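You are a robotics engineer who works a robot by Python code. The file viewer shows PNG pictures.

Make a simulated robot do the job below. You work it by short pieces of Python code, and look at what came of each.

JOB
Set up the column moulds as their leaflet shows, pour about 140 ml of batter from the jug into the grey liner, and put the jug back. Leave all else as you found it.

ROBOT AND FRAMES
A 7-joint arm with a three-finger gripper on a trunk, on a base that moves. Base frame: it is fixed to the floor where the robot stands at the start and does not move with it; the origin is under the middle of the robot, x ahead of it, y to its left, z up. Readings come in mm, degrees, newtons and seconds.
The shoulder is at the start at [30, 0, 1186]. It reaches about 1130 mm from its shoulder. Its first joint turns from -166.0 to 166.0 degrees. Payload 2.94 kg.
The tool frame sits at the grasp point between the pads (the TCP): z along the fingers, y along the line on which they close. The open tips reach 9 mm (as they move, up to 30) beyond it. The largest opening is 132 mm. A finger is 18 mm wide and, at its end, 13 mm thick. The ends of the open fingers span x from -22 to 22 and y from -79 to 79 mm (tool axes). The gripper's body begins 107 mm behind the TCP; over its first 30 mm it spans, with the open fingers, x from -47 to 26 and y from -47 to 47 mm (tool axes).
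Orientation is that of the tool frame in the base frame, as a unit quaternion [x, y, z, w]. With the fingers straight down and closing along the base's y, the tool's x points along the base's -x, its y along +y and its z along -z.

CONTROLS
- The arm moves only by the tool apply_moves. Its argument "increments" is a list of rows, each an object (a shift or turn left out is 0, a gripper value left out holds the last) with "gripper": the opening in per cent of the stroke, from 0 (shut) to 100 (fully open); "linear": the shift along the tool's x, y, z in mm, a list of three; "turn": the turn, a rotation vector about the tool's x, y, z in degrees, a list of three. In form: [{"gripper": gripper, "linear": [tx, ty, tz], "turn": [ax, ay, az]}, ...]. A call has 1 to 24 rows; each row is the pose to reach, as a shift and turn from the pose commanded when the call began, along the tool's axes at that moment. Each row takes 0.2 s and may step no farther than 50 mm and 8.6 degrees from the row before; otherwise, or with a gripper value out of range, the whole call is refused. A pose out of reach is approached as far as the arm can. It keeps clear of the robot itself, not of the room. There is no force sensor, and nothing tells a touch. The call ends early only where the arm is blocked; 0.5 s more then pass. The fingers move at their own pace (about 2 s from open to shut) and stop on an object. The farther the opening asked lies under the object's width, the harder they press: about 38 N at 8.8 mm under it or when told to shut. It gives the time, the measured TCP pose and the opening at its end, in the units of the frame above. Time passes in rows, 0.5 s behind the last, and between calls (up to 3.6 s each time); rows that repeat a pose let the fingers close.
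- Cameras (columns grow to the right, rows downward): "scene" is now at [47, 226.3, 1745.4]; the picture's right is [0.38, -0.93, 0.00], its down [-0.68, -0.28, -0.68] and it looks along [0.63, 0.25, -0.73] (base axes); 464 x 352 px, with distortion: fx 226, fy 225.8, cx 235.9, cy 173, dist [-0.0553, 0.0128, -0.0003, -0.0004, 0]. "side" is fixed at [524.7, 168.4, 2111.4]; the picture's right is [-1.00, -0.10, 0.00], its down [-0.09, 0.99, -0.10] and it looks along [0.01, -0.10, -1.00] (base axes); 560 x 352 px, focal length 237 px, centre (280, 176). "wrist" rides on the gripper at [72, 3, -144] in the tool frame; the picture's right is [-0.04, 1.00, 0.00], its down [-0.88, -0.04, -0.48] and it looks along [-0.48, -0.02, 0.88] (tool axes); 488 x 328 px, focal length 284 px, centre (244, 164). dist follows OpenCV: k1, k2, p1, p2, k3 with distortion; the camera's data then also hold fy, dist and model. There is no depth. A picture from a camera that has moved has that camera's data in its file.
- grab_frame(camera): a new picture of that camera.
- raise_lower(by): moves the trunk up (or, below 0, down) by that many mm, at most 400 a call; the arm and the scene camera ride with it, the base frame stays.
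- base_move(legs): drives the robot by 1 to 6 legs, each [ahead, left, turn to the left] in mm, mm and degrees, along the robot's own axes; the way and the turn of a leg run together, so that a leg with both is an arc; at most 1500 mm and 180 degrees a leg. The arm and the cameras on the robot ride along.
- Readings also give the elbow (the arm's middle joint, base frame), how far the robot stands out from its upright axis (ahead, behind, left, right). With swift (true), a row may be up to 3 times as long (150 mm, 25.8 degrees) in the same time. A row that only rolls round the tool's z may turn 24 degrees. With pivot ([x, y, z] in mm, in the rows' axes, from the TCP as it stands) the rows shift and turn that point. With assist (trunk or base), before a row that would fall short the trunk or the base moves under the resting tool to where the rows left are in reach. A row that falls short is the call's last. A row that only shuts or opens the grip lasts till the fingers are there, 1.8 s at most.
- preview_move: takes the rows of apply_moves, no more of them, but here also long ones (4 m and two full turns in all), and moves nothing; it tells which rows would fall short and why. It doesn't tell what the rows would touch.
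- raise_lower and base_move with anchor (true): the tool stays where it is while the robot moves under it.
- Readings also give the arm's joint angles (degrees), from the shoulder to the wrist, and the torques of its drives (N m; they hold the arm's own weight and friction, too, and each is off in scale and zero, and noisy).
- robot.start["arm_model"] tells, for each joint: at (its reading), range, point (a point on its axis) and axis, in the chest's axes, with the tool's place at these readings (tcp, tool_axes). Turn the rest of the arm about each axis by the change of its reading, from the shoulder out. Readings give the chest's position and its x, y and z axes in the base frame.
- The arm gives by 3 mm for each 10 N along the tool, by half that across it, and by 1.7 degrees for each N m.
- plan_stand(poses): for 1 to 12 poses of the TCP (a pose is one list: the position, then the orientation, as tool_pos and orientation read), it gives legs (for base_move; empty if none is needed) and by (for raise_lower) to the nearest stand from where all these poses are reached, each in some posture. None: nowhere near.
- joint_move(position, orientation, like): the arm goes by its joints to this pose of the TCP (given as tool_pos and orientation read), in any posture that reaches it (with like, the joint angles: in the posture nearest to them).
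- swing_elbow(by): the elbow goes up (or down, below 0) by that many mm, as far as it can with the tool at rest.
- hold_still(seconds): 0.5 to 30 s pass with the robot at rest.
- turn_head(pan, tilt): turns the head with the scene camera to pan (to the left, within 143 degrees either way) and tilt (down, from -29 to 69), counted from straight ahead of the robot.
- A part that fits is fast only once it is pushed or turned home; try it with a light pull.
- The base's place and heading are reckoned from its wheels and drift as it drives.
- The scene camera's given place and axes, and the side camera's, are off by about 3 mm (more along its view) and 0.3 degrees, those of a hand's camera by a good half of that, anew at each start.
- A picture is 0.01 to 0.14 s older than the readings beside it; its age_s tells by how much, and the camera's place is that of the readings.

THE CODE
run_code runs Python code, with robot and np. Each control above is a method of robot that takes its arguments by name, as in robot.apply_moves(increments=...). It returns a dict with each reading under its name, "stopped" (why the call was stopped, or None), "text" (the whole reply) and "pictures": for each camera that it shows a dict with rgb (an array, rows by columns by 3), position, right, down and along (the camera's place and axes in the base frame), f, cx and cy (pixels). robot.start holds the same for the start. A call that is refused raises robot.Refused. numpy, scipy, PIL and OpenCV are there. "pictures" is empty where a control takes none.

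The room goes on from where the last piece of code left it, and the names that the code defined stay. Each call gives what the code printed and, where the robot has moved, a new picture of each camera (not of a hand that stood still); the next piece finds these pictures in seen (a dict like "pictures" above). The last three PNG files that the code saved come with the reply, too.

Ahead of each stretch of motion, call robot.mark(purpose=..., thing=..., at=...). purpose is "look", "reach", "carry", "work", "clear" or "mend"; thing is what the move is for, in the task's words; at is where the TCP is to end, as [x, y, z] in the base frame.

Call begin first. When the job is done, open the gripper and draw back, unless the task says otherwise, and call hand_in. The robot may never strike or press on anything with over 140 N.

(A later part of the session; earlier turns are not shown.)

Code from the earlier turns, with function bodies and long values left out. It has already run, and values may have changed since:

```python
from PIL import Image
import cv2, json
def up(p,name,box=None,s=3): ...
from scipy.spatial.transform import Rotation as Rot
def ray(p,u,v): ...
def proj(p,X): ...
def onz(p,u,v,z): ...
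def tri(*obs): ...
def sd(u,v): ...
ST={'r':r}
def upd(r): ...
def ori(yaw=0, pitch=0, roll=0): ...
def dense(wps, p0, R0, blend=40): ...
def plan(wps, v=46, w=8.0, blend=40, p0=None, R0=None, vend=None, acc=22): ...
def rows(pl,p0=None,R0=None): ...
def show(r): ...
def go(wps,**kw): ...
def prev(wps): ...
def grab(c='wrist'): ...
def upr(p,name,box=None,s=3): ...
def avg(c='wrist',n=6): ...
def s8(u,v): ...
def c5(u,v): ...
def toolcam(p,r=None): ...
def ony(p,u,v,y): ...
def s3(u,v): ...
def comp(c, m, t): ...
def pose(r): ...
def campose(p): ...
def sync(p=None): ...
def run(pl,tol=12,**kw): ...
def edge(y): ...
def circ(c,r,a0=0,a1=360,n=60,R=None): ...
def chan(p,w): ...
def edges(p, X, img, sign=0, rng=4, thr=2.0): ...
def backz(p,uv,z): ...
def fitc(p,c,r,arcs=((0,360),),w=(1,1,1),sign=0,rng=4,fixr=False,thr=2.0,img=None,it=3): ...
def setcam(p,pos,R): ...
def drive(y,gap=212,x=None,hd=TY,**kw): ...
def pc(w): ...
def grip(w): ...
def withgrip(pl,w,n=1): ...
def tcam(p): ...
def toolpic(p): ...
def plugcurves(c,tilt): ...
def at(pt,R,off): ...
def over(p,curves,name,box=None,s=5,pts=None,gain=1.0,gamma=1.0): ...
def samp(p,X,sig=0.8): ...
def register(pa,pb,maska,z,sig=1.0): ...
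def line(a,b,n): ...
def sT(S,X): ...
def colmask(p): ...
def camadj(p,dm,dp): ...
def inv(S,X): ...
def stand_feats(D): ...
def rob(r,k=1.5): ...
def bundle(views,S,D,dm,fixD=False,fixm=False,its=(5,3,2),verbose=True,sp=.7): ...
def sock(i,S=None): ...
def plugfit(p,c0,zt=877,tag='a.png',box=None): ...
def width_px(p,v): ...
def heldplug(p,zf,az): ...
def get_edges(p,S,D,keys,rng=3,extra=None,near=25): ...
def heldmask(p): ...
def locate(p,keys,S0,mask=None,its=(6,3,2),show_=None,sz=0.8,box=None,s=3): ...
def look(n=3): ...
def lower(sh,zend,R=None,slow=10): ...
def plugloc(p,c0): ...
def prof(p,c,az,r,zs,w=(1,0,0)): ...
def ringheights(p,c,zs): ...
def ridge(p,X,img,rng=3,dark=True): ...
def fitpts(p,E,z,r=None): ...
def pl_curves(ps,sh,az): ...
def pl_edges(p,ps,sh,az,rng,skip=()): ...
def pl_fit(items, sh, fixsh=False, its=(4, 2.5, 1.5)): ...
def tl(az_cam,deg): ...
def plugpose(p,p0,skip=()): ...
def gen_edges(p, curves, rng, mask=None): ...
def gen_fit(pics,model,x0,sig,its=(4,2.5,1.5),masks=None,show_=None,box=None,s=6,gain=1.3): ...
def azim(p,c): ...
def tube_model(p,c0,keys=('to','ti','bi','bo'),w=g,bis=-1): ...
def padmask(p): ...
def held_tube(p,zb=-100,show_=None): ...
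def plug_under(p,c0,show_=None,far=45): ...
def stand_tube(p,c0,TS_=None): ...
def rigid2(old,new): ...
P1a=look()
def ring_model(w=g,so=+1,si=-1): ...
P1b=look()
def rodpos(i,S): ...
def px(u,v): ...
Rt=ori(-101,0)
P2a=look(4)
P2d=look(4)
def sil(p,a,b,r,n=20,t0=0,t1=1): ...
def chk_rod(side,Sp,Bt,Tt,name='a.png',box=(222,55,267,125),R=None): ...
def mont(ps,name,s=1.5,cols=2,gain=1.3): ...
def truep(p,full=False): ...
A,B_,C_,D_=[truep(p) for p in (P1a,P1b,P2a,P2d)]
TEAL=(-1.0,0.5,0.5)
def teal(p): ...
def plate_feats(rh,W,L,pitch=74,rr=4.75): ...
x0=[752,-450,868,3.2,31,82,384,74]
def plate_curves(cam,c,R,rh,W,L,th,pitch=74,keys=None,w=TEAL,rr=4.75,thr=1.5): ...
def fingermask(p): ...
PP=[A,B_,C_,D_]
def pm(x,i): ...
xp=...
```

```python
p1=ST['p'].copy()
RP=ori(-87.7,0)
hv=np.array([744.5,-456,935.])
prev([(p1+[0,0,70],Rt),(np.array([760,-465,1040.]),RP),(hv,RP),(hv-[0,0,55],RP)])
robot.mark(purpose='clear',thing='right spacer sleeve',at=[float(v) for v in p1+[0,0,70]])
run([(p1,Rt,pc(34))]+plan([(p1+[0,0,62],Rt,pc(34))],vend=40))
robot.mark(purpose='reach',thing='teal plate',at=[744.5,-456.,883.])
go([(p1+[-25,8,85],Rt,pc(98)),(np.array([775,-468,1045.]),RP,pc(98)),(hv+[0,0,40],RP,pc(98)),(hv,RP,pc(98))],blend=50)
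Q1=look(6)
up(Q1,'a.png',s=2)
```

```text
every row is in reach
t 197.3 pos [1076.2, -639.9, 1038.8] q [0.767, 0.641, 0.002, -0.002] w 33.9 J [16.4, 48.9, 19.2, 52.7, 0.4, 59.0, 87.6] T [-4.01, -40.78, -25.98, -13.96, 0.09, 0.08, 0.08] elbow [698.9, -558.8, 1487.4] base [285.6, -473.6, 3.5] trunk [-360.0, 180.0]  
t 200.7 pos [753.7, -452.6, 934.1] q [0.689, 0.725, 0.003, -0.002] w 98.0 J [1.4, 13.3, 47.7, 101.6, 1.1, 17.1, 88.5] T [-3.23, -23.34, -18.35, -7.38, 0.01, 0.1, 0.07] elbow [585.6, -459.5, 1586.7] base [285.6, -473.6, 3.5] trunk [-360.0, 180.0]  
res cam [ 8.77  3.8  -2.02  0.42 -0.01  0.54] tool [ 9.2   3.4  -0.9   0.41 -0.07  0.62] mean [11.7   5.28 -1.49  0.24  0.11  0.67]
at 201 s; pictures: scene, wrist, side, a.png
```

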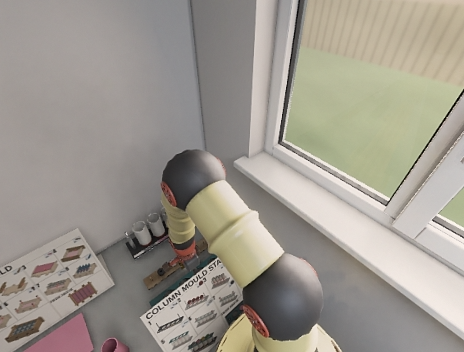

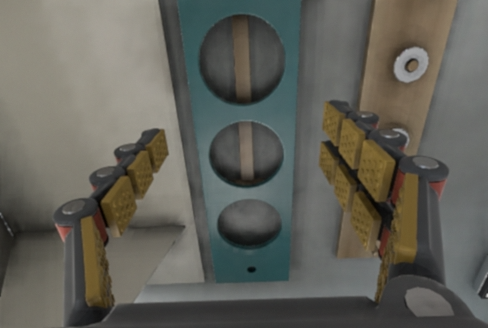

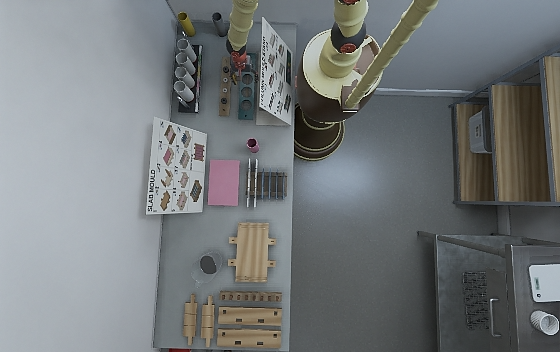

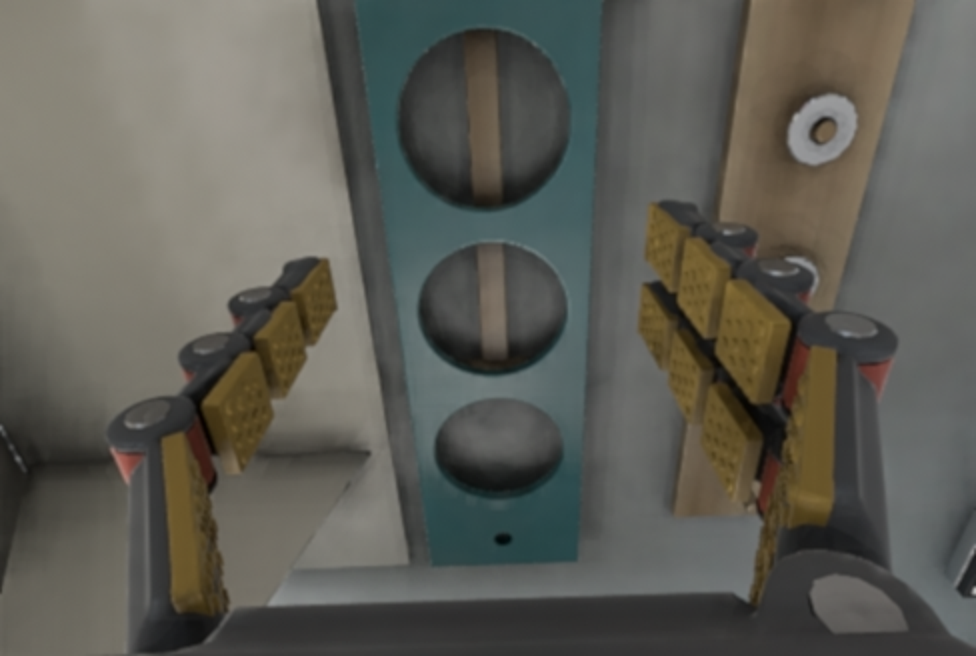

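```python
def plate_fit(p,c0,yaw0,keys=('h2','h3','h4','front','back','eR'),sz=1.0,mask=None,tilt=(0,0),st=.3,show_=None,box=None,s=3,its=(5,2.5,1.5),free=False):
    def m(x,i):
        d=x[6:10] if free else (31,79.4,379.5,4.8)
        return plate_curves(p['position'],x[:3],Rot.from_euler('xyz',x[3:6],degrees=True),*d,keys=keys)
    x0=[*c0,tilt[0],tilt[1],yaw0]+([31,79.4,379.5,4.8] if free else []); sg=[6,6,sz,st,st,2]+([.5,1,1,1] if free else [])
    return gen_fit([p],m,x0,sg,its=its,masks=[mask],show_=show_,box=box,s=s)
xq=plate_fit(Q1,[744.5,-456,869],2.3,show_='a.png',box=(150,0,350,300),sz=3,st=1,free=True)
Qt=tcam(Q1)
for (u,v),y in (((326,258),-49),((337,305),-49),((650,203),49),((646,250),49),((640,285),49),((638,325),49),((292,300),-49),((303,345),-49)):
    print(ony(Qt,u/2,v/2,y))
up(Q1,'b.png',(100,90,400,250),4)
```

```text
fit [ 744.93 -454.77  869.1    -0.07    0.29    2.46   30.95   79.61  379.44    4.82] sd [0.08 0.18 0.48 0.16 0.41 0.05 0.12 0.21 0.85 0.5 ] [{'h2': 45, 'h3': 45, 'h4': 45, 'front': 42, 'back': 42, 'eR': 12}] rms 0.35
[  9.6 -49.   18.4]
[ -7.39 -49.    20.45]
[21.73 49.   21.07]
[ 7.19 49.   20.55]
[-5.95 49.   23.61]
[-19.5   49.    21.53]
[ 11.29 -49.   -14.7 ]
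[ -2.12 -49.   -14.26]
at 201 s; pictures: a.png, b.png
```

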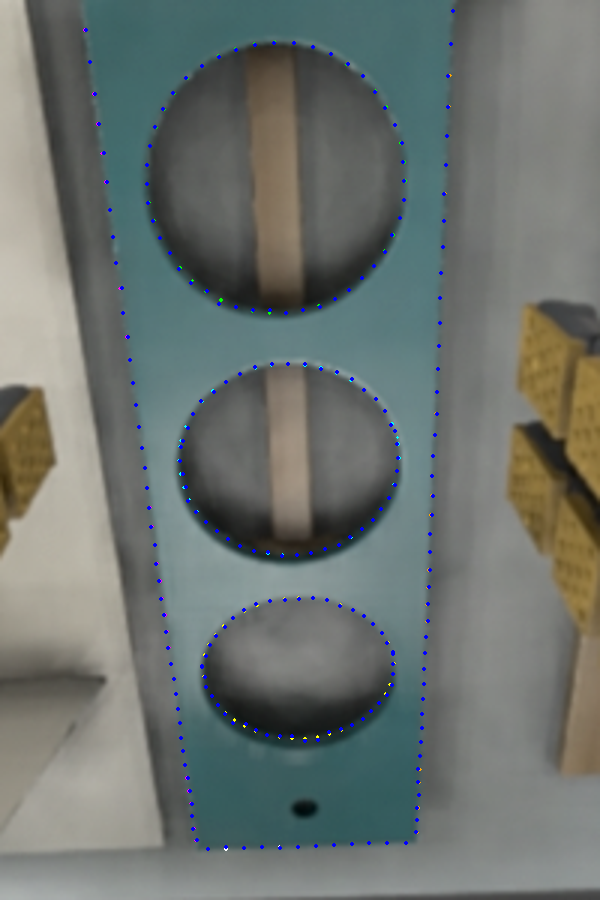

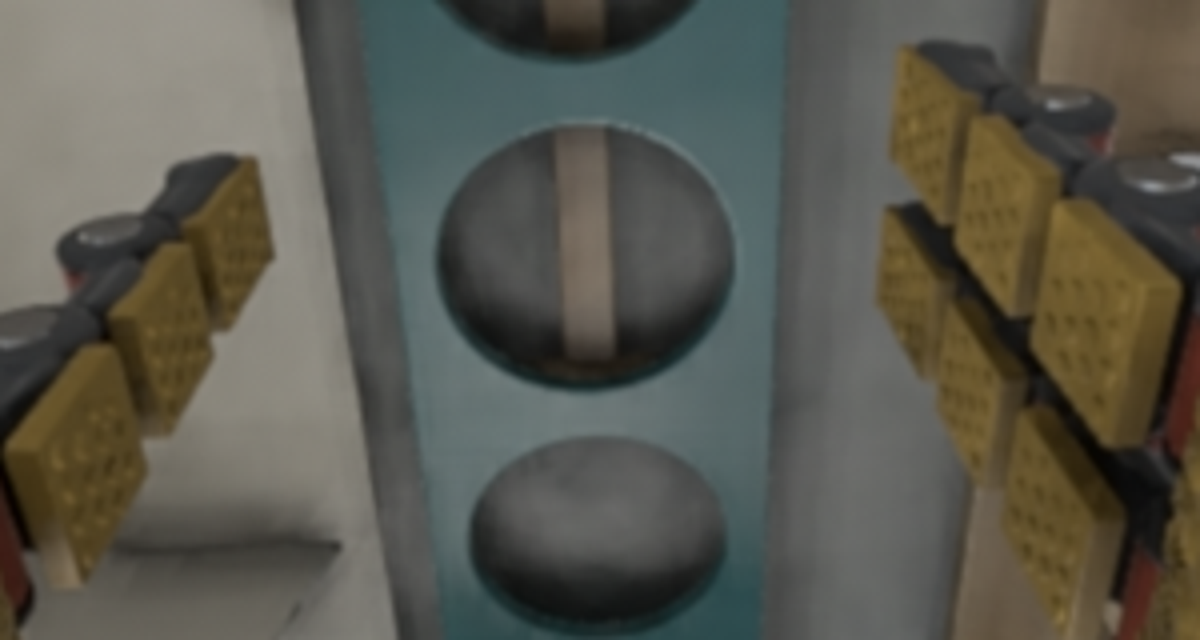

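```python
RP=ori(-87.55,0)
gp=np.array([744.9,-454.8,882.])
pl=plan([(gp+[0,0,25],RP,pc(96)),(gp,RP,pc(92))],v=25,acc=10,blend=5)
run(withgrip(pl,70))
Q2=look(6)
xq2=plate_fit(Q2,xq[:3],2.46,keys=('h2','h3','h4','front','back'),show_='a.png',box=(130,0,370,328),sz=3,st=1,mask=padmask(Q2))
```

```text
t 203.0 pos [753.2, -452.5, 879.8] q [0.687, 0.726, -0.001, -0.002] w 79.7 J [1.2, 19.8, 50.1, 97.2, 0.8, 12.8, 88.6] T [-3.26, -24.21, -17.44, -6.08, 0.18, -0.02, -0.03] elbow [615.4, -460.8, 1545.4] base [285.6, -473.6, 3.5] trunk [-360.0, 180.0]  
res cam [10.42  3.22 -2.39  0.23  0.24  0.7 ] tool [ 8.3   2.3  -2.2   0.08  0.24  0.71] mean [11.38  5.08 -1.6   0.24  0.11  0.67]
fit [ 744.66 -453.74  869.49    0.13   -0.05    2.28] sd [0.08 0.1  0.21 0.11 0.38 0.05] [{'h2': 45, 'h3': 44, 'h4': 42, 'front': 34, 'back': 29}] rms 0.49
at 203 s; pictures: scene, wrist, side, a.png
```

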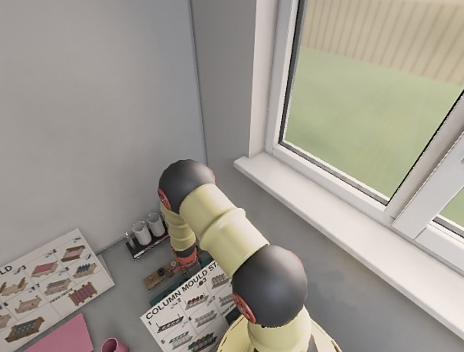

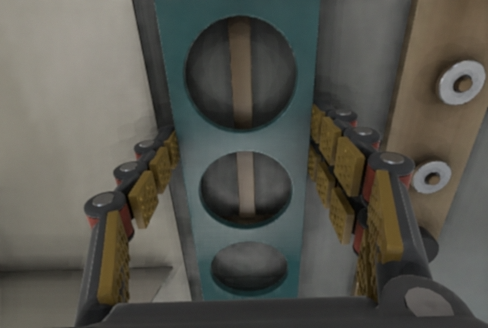

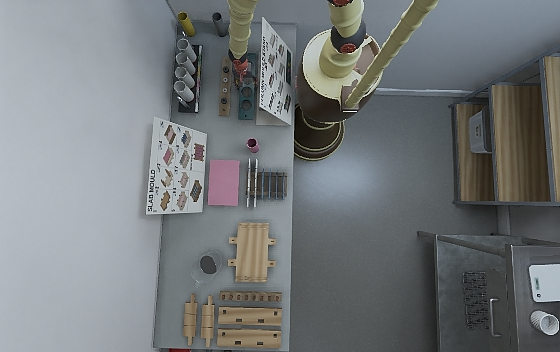

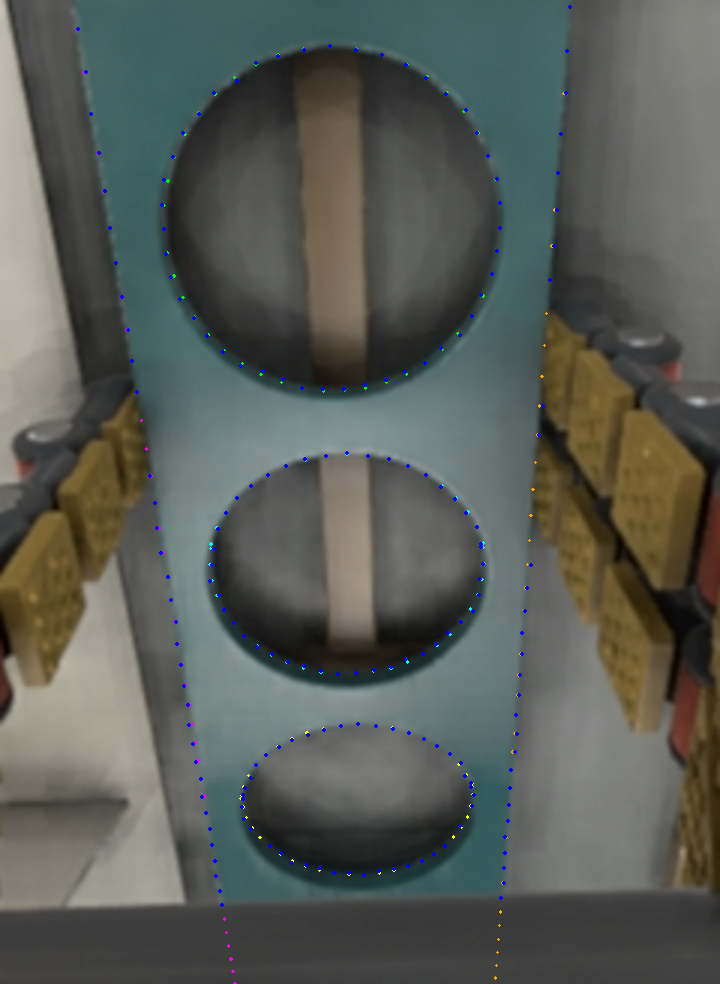

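```python
robot.mark(purpose='carry',thing='teal plate',at=[1058.,-477.,995.])
go([(gp+[2,0,35],RP),(gp+[40,-2,110],RP)],v=36,acc=12,blend=25)
Q3=look(6)
d=ST['p']-gp
xq3=plate_fit(Q3,xq2[:3]+d,2.3,keys=('h2','h3','h4','front','back'),show_='a.png',box=(130,0,370,328),sz=3,st=2,mask=padmask(Q3))
print('rel',xq3[:3]-ST['p'], xq2[:3]-gp)
```

```text
t 205.3 pos [792.4, -453.6, 991.3] q [0.687, 0.726, -0.001, -0.003] w 79.7 J [1.6, 11.4, 42.6, 99.5, 0.4, 26.5, 88.7] T [-3.29, -23.93, -20.37, -9.5, 0.17, 0.3, 0.03] elbow [566.6, -465.4, 1613.7] base [285.6, -473.6, 3.5] trunk [-360.0, 180.0]  
res cam [ 9.46  4.89 -0.17  0.22  0.2   0.66] tool [ 7.5   3.2  -0.7   0.16  0.33  0.71] mean [10.95  5.05 -1.48  0.25  0.12  0.67]
fit [ 784.7  -455.64  979.54   -0.09    0.38    2.31] sd [0.08 0.09 0.2  0.11 0.37 0.05] [{'h2': 45, 'h3': 45, 'h4': 45, 'front': 34, 'back': 29}] rms 0.42
rel [ -0.2    1.16 -12.46] [ -0.24   1.06 -12.51]
at 205 s; pictures: scene, wrist, side, a.png
```

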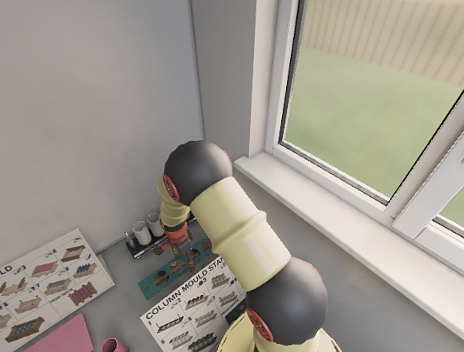

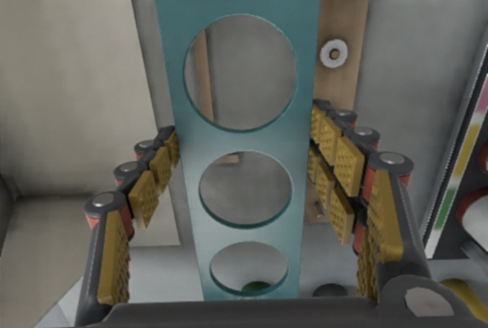

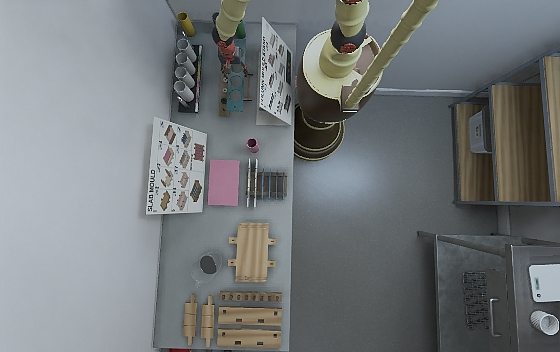

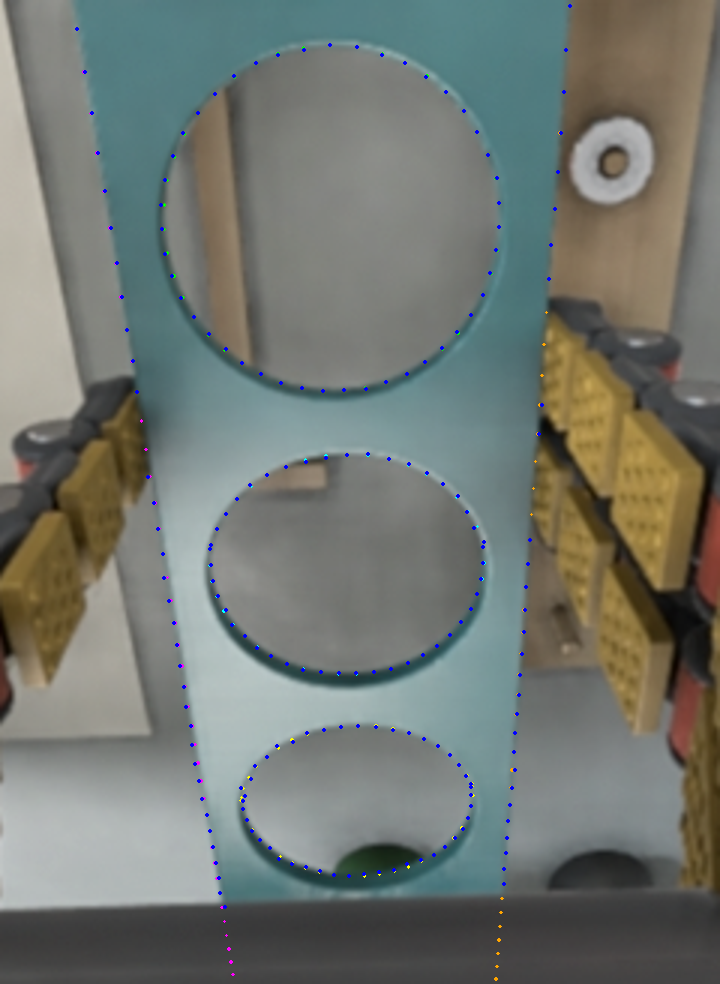

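```python
hp=np.array([1058.0,-477.8,1026.])
go([(np.array([880,-463,1045.]),RP),(np.array([1052,-477.5,1048.]),RP),(hp,RP)],blend=25)
Q4=look(8)
up(Q4,'a.png',(130,0,370,328),3)
```

```text
t 207.4 pos [1067.3, -470.7, 1025.4] q [0.687, 0.727, 0.003, 0.001] w 79.7 J [3.8, 44.3, 23.0, 57.9, 0.4, 54.1, 86.6] T [-3.02, -39.2, -26.34, -14.1, 0.16, 0.08, -0.07] elbow [697.9, -469.8, 1505.8] base [285.6, -473.6, 3.5] trunk [-360.0, 180.0]  
res cam [ 9.82  7.07 -1.    0.33 -0.2   0.7 ] tool [ 9.3   7.1  -0.6   0.17 -0.32  0.79] mean [10.48  5.23 -1.4   0.25  0.07  0.68]
at 207 s; pictures: scene, wrist, side, a.png
```

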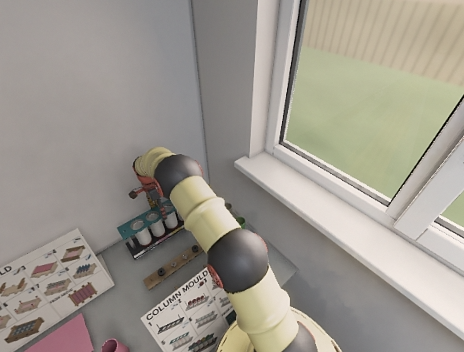

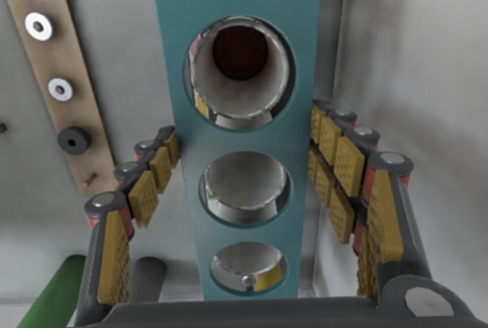

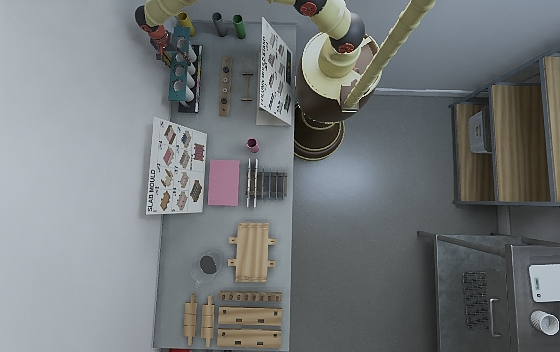

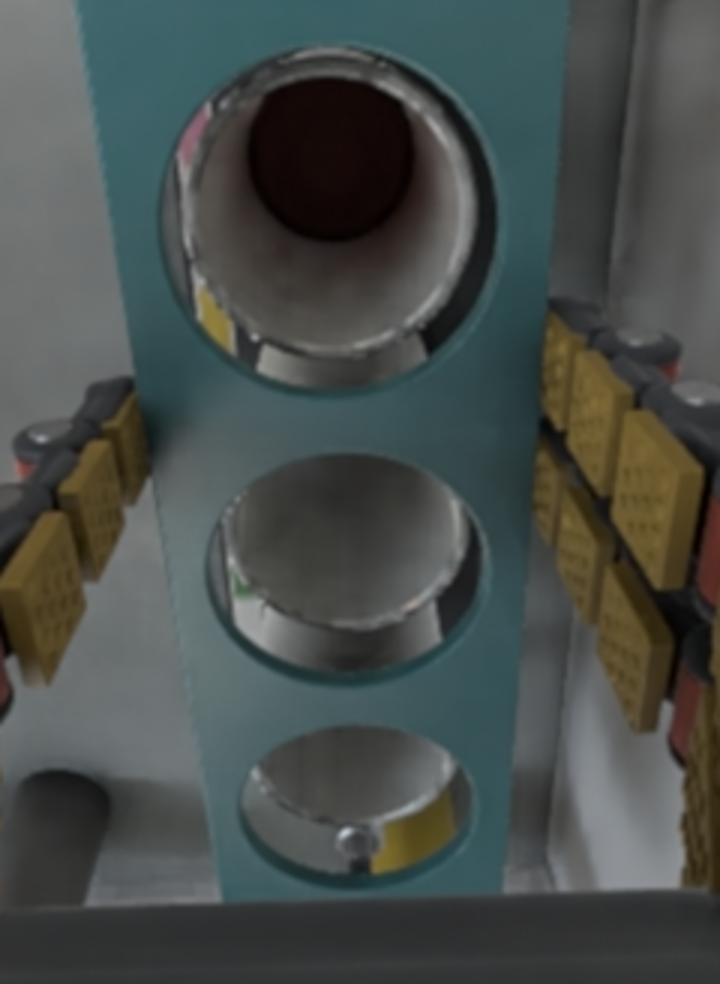

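```python
xq4=plate_fit(Q4,ST['p']+[-0.2,1.15,-12.5],2.3,keys=('h2','h3','h4','front','back'),sz=3,st=2,mask=padmask(Q4))
def tubes_at(c,yaw,zt,tilt=0):
    R=Rot.from_euler('xyz',[tilt,0,yaw],degrees=True)
    return [np.r_[c[:2],zt]+R.apply([0,74*(1.5-k),0]) for k in range(4)],R
zt=992.5
cs,Rs=tubes_at(xq4[:2],xq4[5],zt)
rod=np.r_[xq4[:2],0]+Rs.apply([0,-170,0])
cur=[circ(c,r) for c in cs[1:] for r in (29.85,27.1)]
over(Q4,[np.vstack(cur),np.vstack([circ(rod+[0,0,977.8],8,n=30),circ(rod+[0,0,1001],4,n=20)]),circ(np.r_[cs[1][:2],890],27.1)],'a.png',(175,5,310,140),8,gain=1.9)
over(Q4,[np.vstack(cur),np.vstack([circ(rod+[0,0,977.8],8,n=30),circ(rod+[0,0,1001],4,n=20)])],'b.png',(190,145,305,300),8,gain=1.9)
```

```text
fit [1057.79 -476.67 1013.25   -0.12    0.82    2.27] sd [0.08 0.09 0.21 0.13 0.39 0.05] [{'h2': 41, 'h3': 45, 'h4': 38, 'front': 33, 'back': 32}] rms 0.44
at 207 s; pictures: a.png, b.png
```

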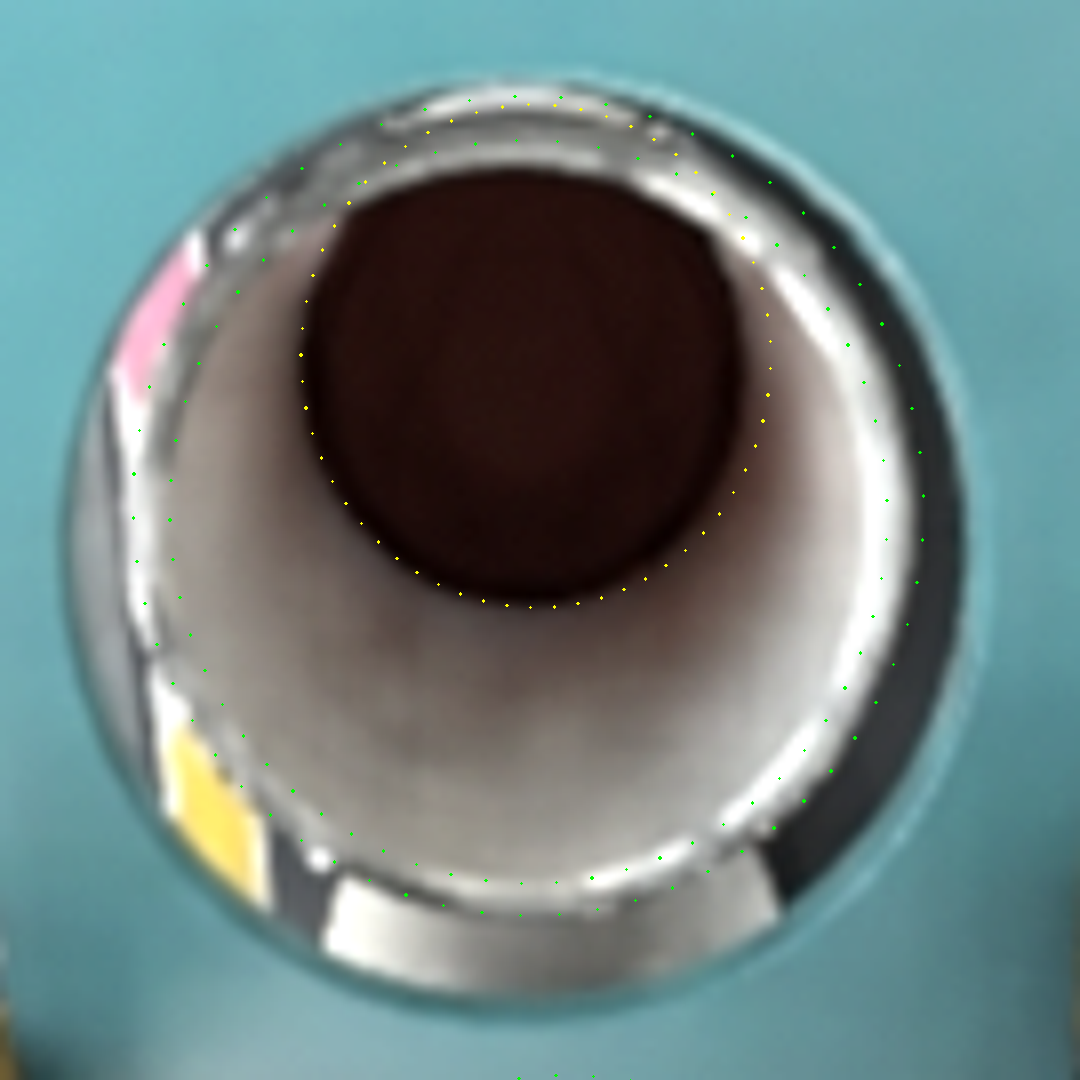

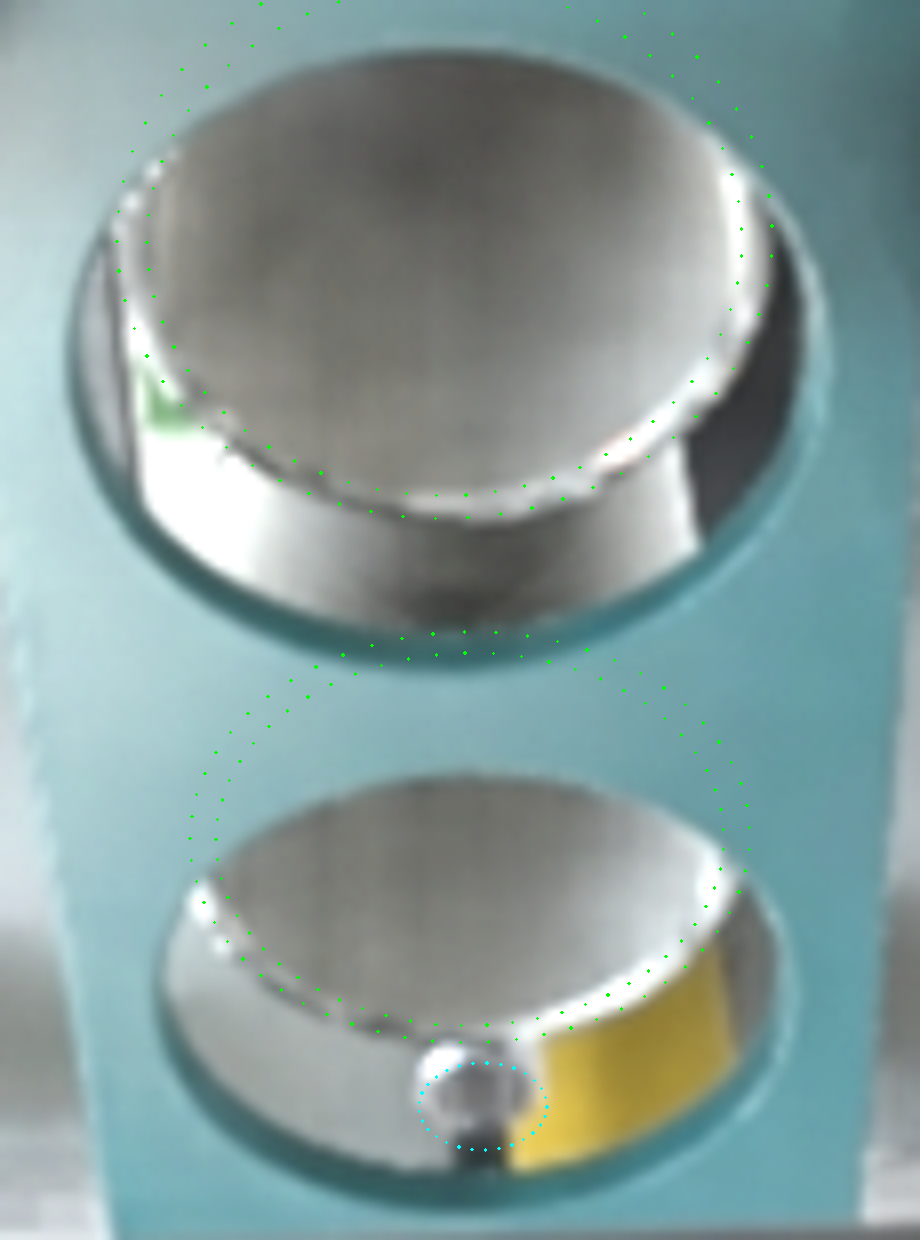

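```python
p1=ST['p']+[-0.9,-0.7,0]
run([(p1+[0,0,-2.5],RP,None),(p1+[0,0,-5],RP,None)])
def chk_plate(zt=992.5):
    Q=look(8)
    x=plate_fit(Q,ST['p']+[-0.2,1.15,-12.6],2.3,keys=('h2','h3','h4','front','back'),sz=3,st=2,mask=padmask(Q))
    cs,Rs=tubes_at(x[:2],x[5],zt); rod=np.r_[x[:2],0]+Rs.apply([0,-170,0])
    cur=[circ(c,r) for c in cs[1:] for r in (29.85,26.3)]
    over(Q,[np.vstack(cur),np.vstack([circ(rod+[0,0,977.8],8,n=30),circ(rod+[0,0,1001],4,n=20)]),circ(np.r_[cs[1][:2],885],26)],'a.png',(175,5,310,140),8,gain=1.7)
    over(Q,[np.vstack(cur),np.vstack([circ(rod+[0,0,977.8],8,n=30),circ(rod+[0,0,1001],4,n=20)])],'b.png',(190,145,305,300),8,gain=1.7)
    return Q,x
Q5,xq5=chk_plate()
```

```text
t 208.0 pos [1066.6, -470.8, 1020.0] q [0.687, 0.727, 0.002, 0.001] w 79.7 J [3.9, 44.5, 23.2, 58.0, 0.4, 53.6, 86.5] T [-2.25, -39.15, -25.15, -13.4, 0.25, 0.48, 0.06] elbow [699.5, -472.6, 1498.8] base [285.6, -473.6, 3.5] trunk [-360.0, 180.0]  
res cam [11.32  6.62 -0.78  0.31 -0.21  0.67] tool [ 9.5   7.7  -1.    0.09 -0.24  0.79] mean [10.42  5.37 -1.32  0.25  0.03  0.69]
fit [1056.95 -477.28 1008.47   -0.12    1.06    2.28] sd [0.08 0.1  0.21 0.13 0.38 0.05] [{'h2': 41, 'h3': 45, 'h4': 38, 'front': 33, 'back': 31}] rms 0.41
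at 208 s; pictures: scene, wrist, side, a.png, b.png
```

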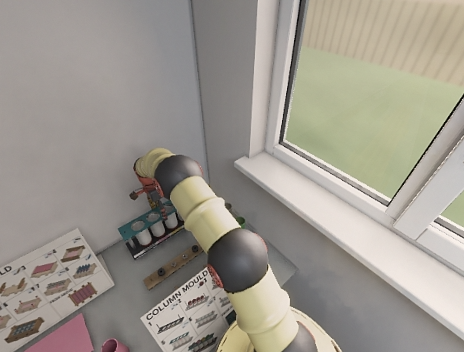

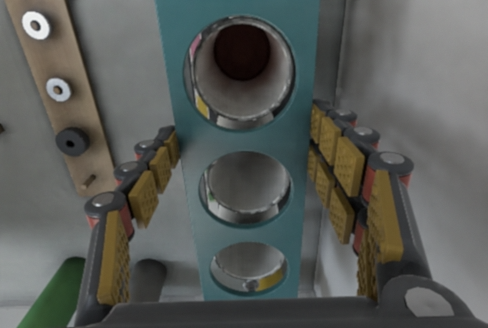

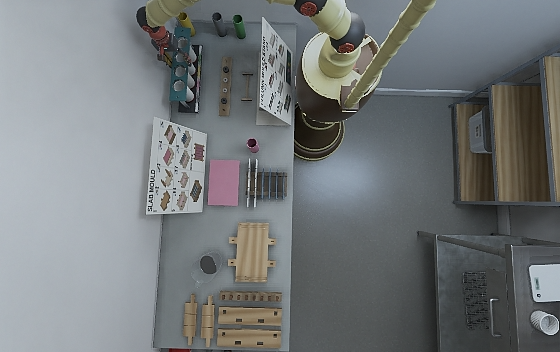

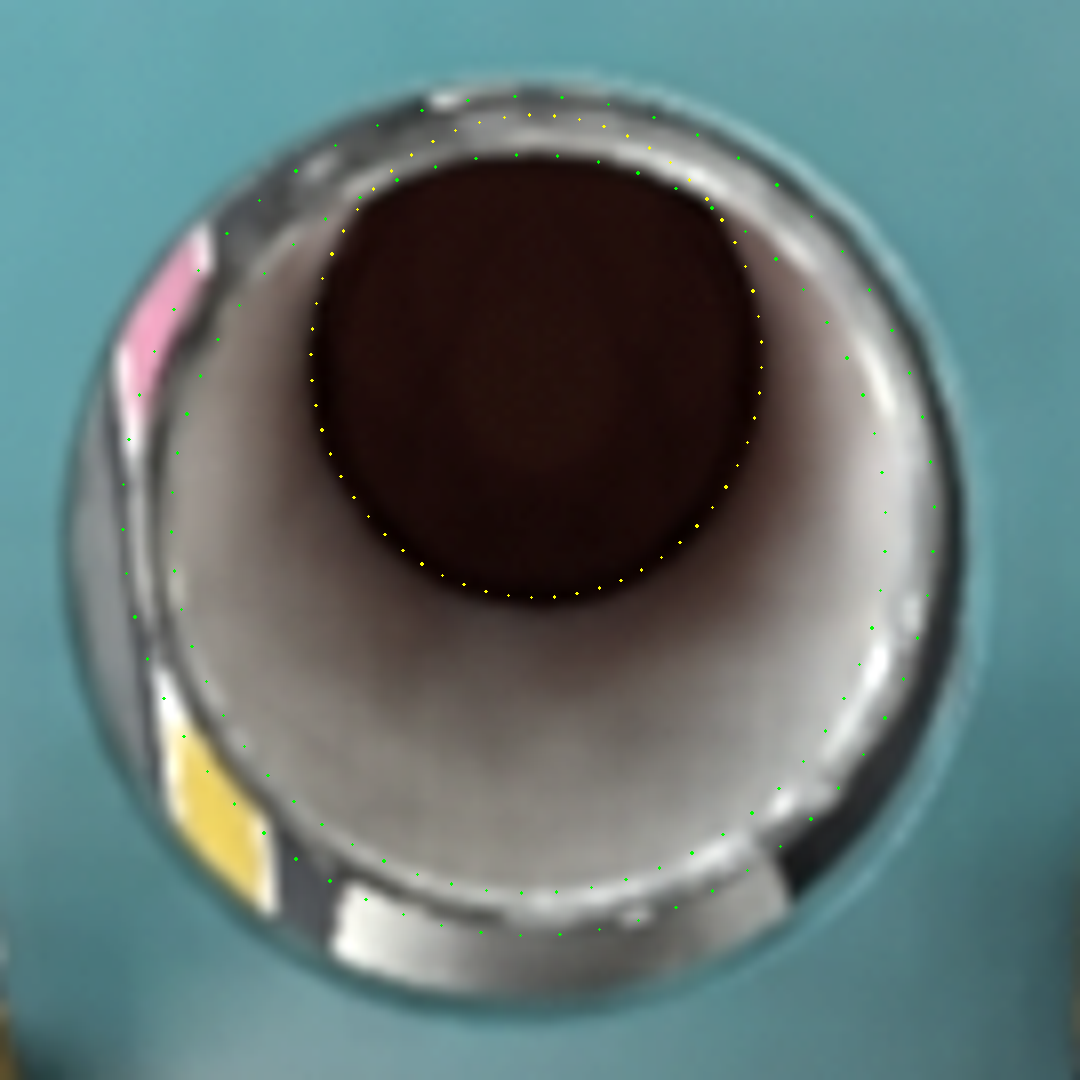

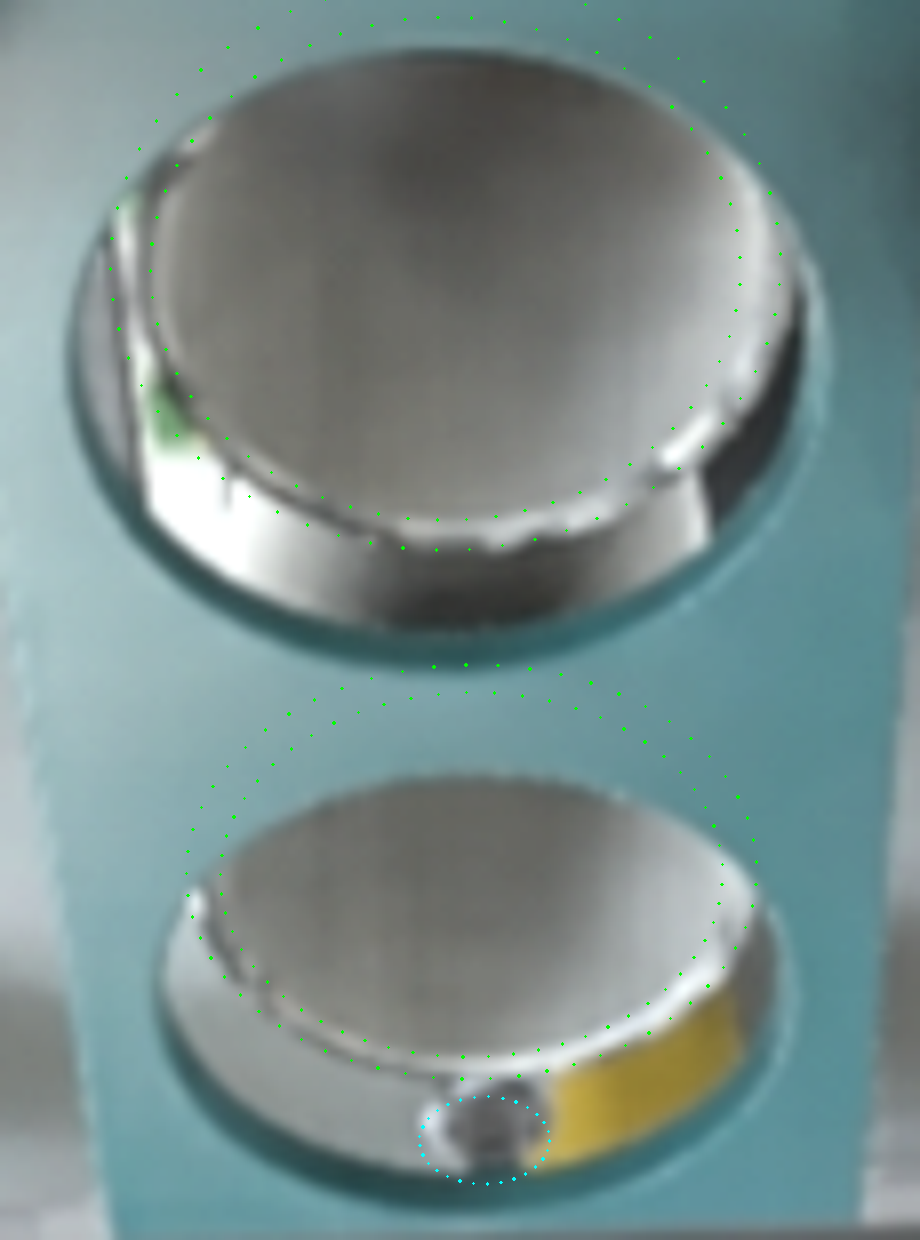

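```python
p1=ST['p']+[0.4,0,0]
run([(p1+[0,0,-z],RP,None) for z in (1.5,4,6.5,9)])
Q6,xq6=chk_plate()
```

```text
t 209.1 pos [1067.3, -472.1, 1009.9] q [0.687, 0.727, 0.003, 0.0] w 79.7 J [3.9, 45.3, 23.4, 57.7, 0.5, 53.0, 86.4] T [-2.92, -37.56, -24.8, -12.64, -0.3, 0.74, 0.06] elbow [702.1, -473.9, 1494.9] base [285.6, -473.6, 3.5] trunk [-360.0, 180.0]  
res cam [ 9.6   6.04 -1.24  0.28 -0.13  0.67] tool [ 9.8   6.4  -2.1   0.25 -0.24  0.79] mean [10.15  5.43 -1.36  0.26  0.01  0.7 ]
fit [1057.37 -477.21  999.48   -0.27    0.97    2.32] sd [0.09 0.09 0.2  0.12 0.43 0.05] [{'h2': 41, 'h3': 44, 'h4': 39, 'front': 32, 'back': 30}] rms 0.42
at 209 s; pictures: scene, wrist, side, a.png, b.png
```

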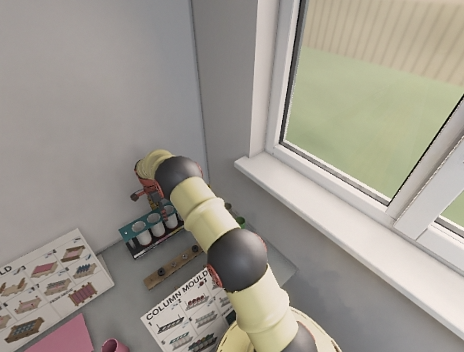

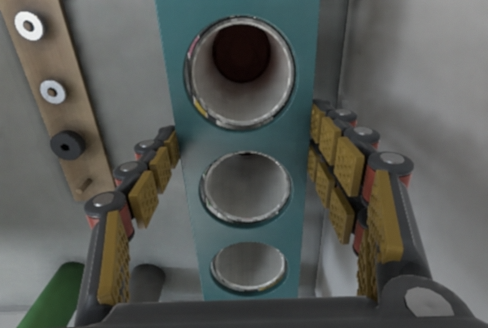

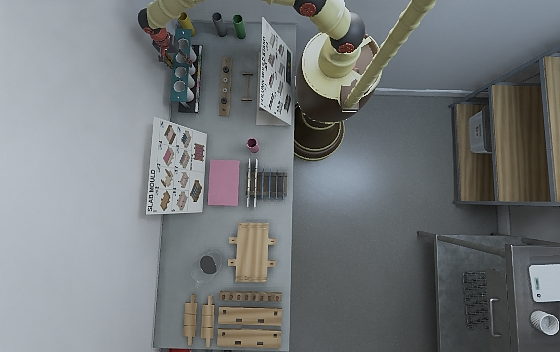

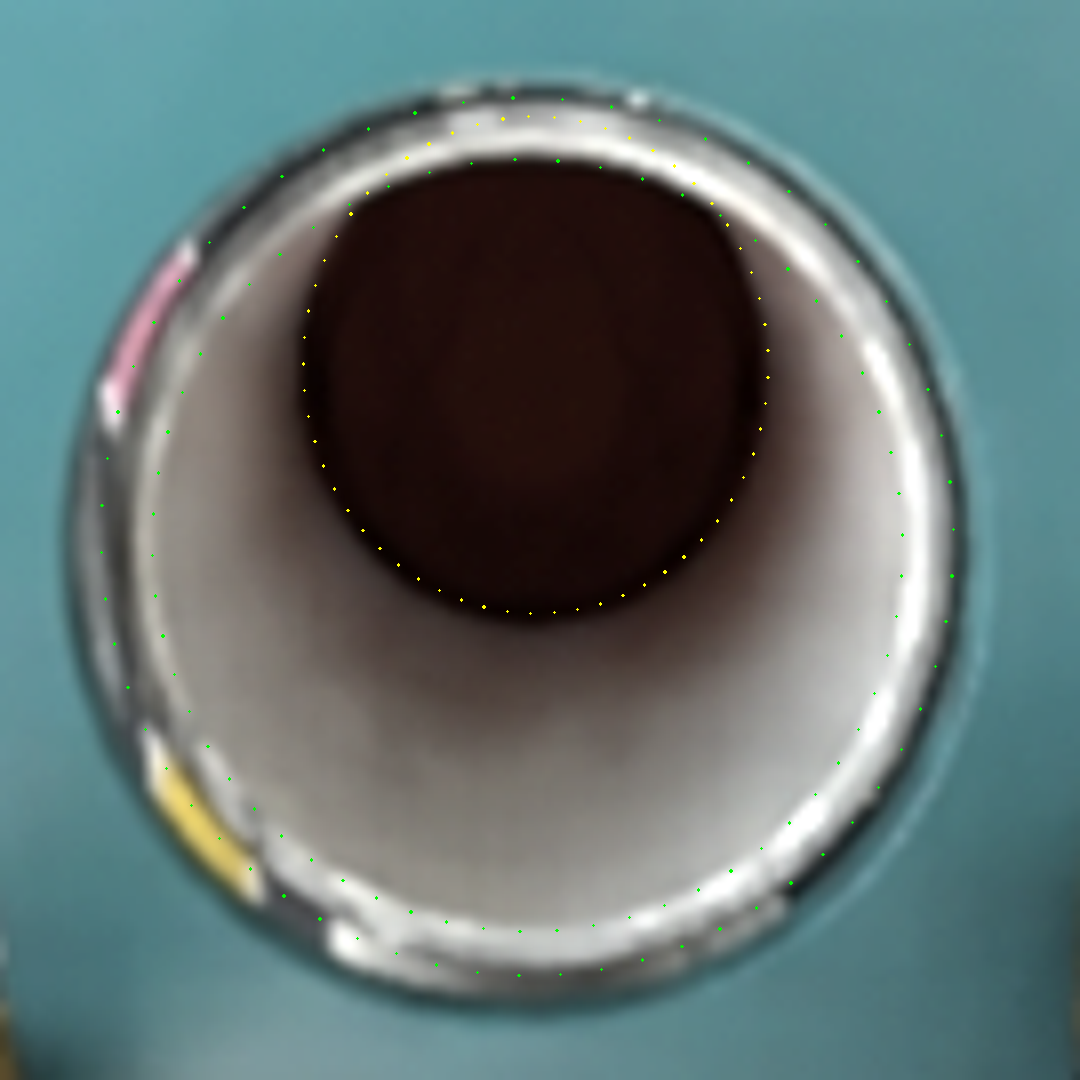

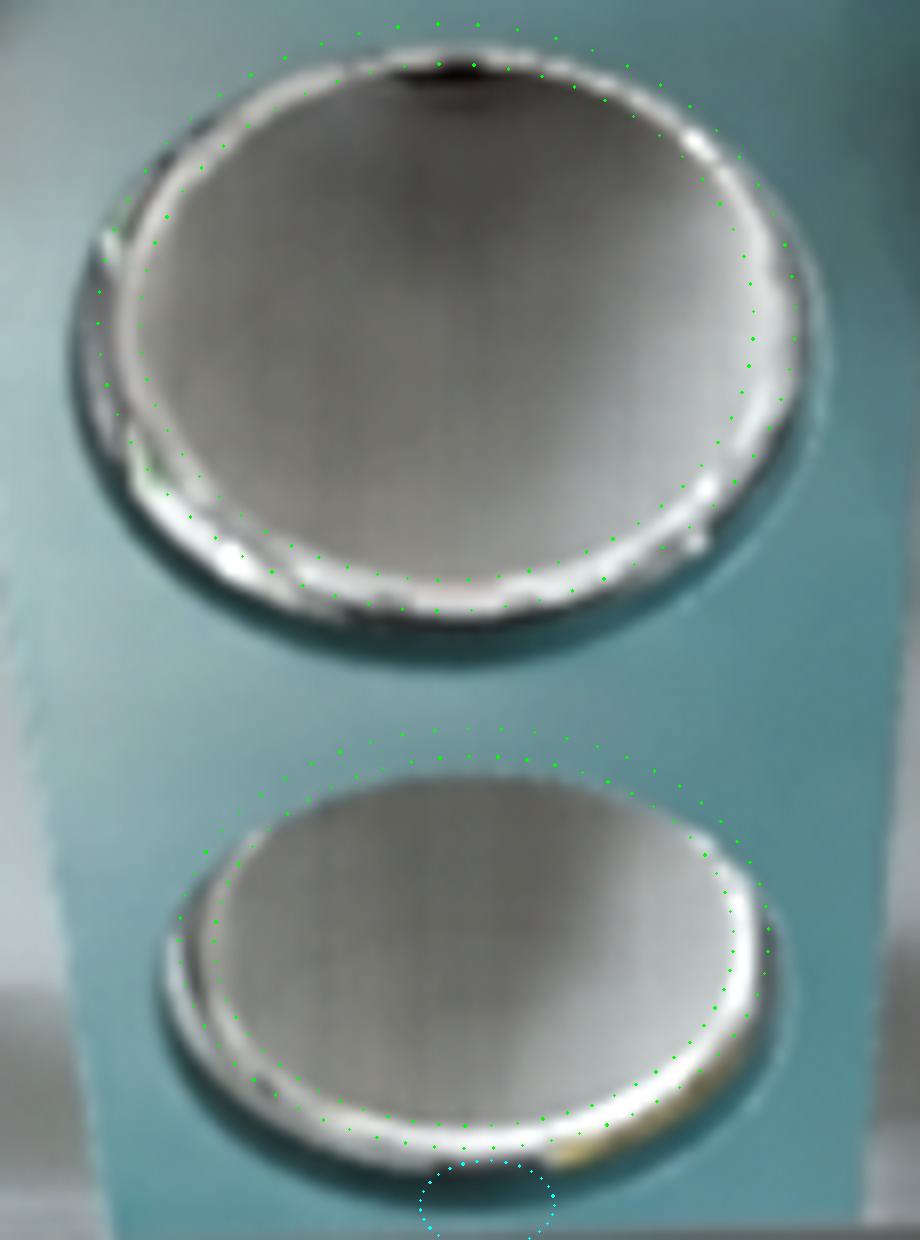

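```python
p1=ST['p'].copy()
run([(np.r_[p1[:2],z],RP,None) for z in (1010,1007,1003.5,1000,997,995,994)])
Q7=look(6)
x=plate_fit(Q7,ST['p']+[-0.2,1.15,-12.6],2.3,keys=('h2','h3','h4','front','back'),sz=3,st=2,mask=padmask(Q7)); print(x[:3]-ST['p'])
up(Q7,'a.png',(130,0,370,328),3)
```

```text
t 210.7 pos [1067.8, -470.6, 992.4] q [0.687, 0.727, 0.004, 0.0] w 79.7 J [3.9, 46.4, 23.8, 57.4, 0.4, 51.7, 86.5] T [-1.15, -37.29, -24.47, -12.31, 0.08, 1.13, -0.34] elbow [706.7, -475.0, 1485.6] base [285.6, -473.6, 3.5] trunk [-360.0, 180.0]  
res cam [ 9.84  5.89 -2.11  0.34 -0.21  0.62] tool [10.3   7.9  -1.6   0.33 -0.32  0.79] mean [ 9.82  5.48 -1.26  0.26 -0.07  0.7 ]
fit [1057.38 -476.93  981.44   -0.33    0.67    2.28] sd [0.11 0.11 0.23 0.18 0.57 0.06] [{'h2': 16, 'h3': 14, 'h4': 23, 'front': 32, 'back': 28}] rms 0.36
[ -0.12   1.57 -12.56]
at 211 s; pictures: scene, wrist, side, a.png
```

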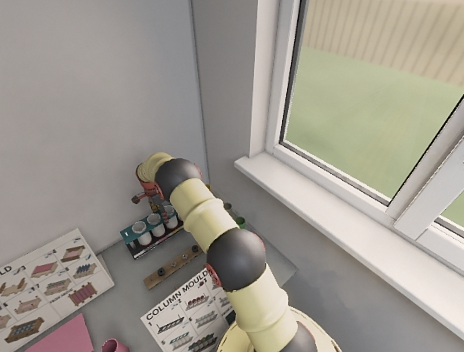

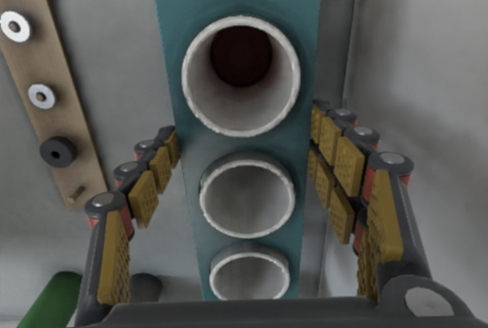

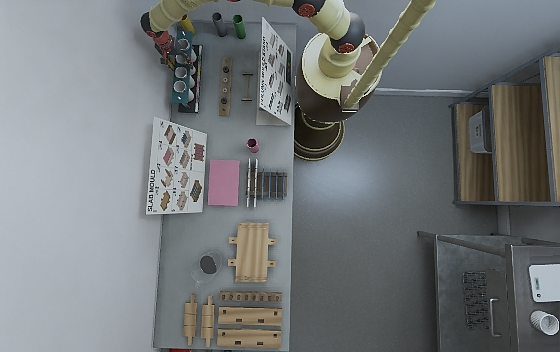

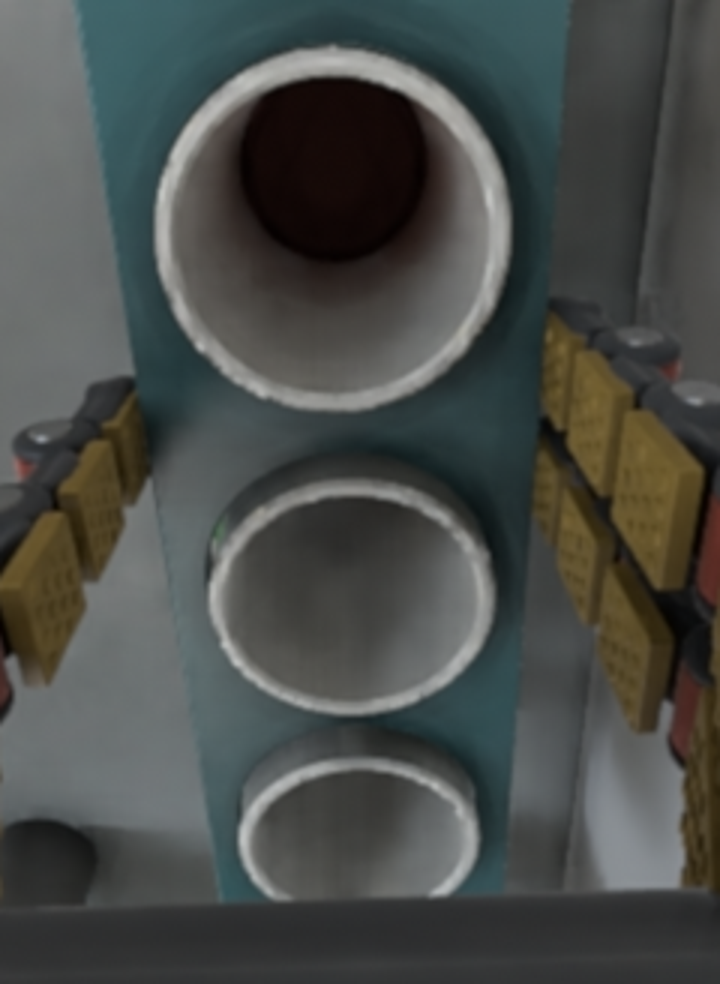

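```python
run([(np.r_[p1[:2],z],RP,None) for z in (992.5,991)])
Q8=look(6)
x=plate_fit(Q8,ST['p']+[-0.2,1.15,-12.6],2.3,keys=('h3','h4','front','back'),sz=3,st=2,mask=padmask(Q8)); print(x[:3]-ST['p'])
for Q in (Q7,Q8):
    xt=gen_fit([Q],ring_model(),[1056,-440,993,29.85,27.1],[5,5,5,0.02,0.02],its=(4,2,1.5))
```

```text
t 211.2 pos [1067.8, -470.6, 992.4] q [0.687, 0.727, 0.004, 0.0] w 79.7 J [3.9, 46.8, 23.7, 57.1, 0.4, 51.9, 86.5] T [-2.08, -33.02, -20.73, -10.86, -0.29, 0.49, 0.13] elbow [706.2, -473.7, 1484.7] base [285.6, -473.6, 3.5] trunk [-360.0, 180.0]  
res cam [ 9.83  5.89  0.89  0.34 -0.21  0.62] tool [10.3   7.9   1.4   0.33 -0.32  0.79] mean [ 9.58  5.58 -1.03  0.27 -0.09  0.7 ]
fit [1057.37 -477.06  978.34   -0.33    0.8     2.28] sd [0.12 0.24 0.27 0.18 0.6  0.06] [{'h3': 16, 'h4': 22, 'front': 32, 'back': 29}] rms 0.41
[ -0.13   1.44 -12.66]
fit [1056.01 -439.28  992.39   29.85   27.1 ] sd [0.09 0.1  0.32 0.02 0.02] [{'o': 36, 'i': 16}] rms 0.37
fit [1056.   -439.28  989.6    29.85   27.1 ] sd [0.09 0.1  0.33 0.02 0.02] [{'o': 36, 'i': 15}] rms 0.35
at 211 s; pictures: scene, wrist, side
```

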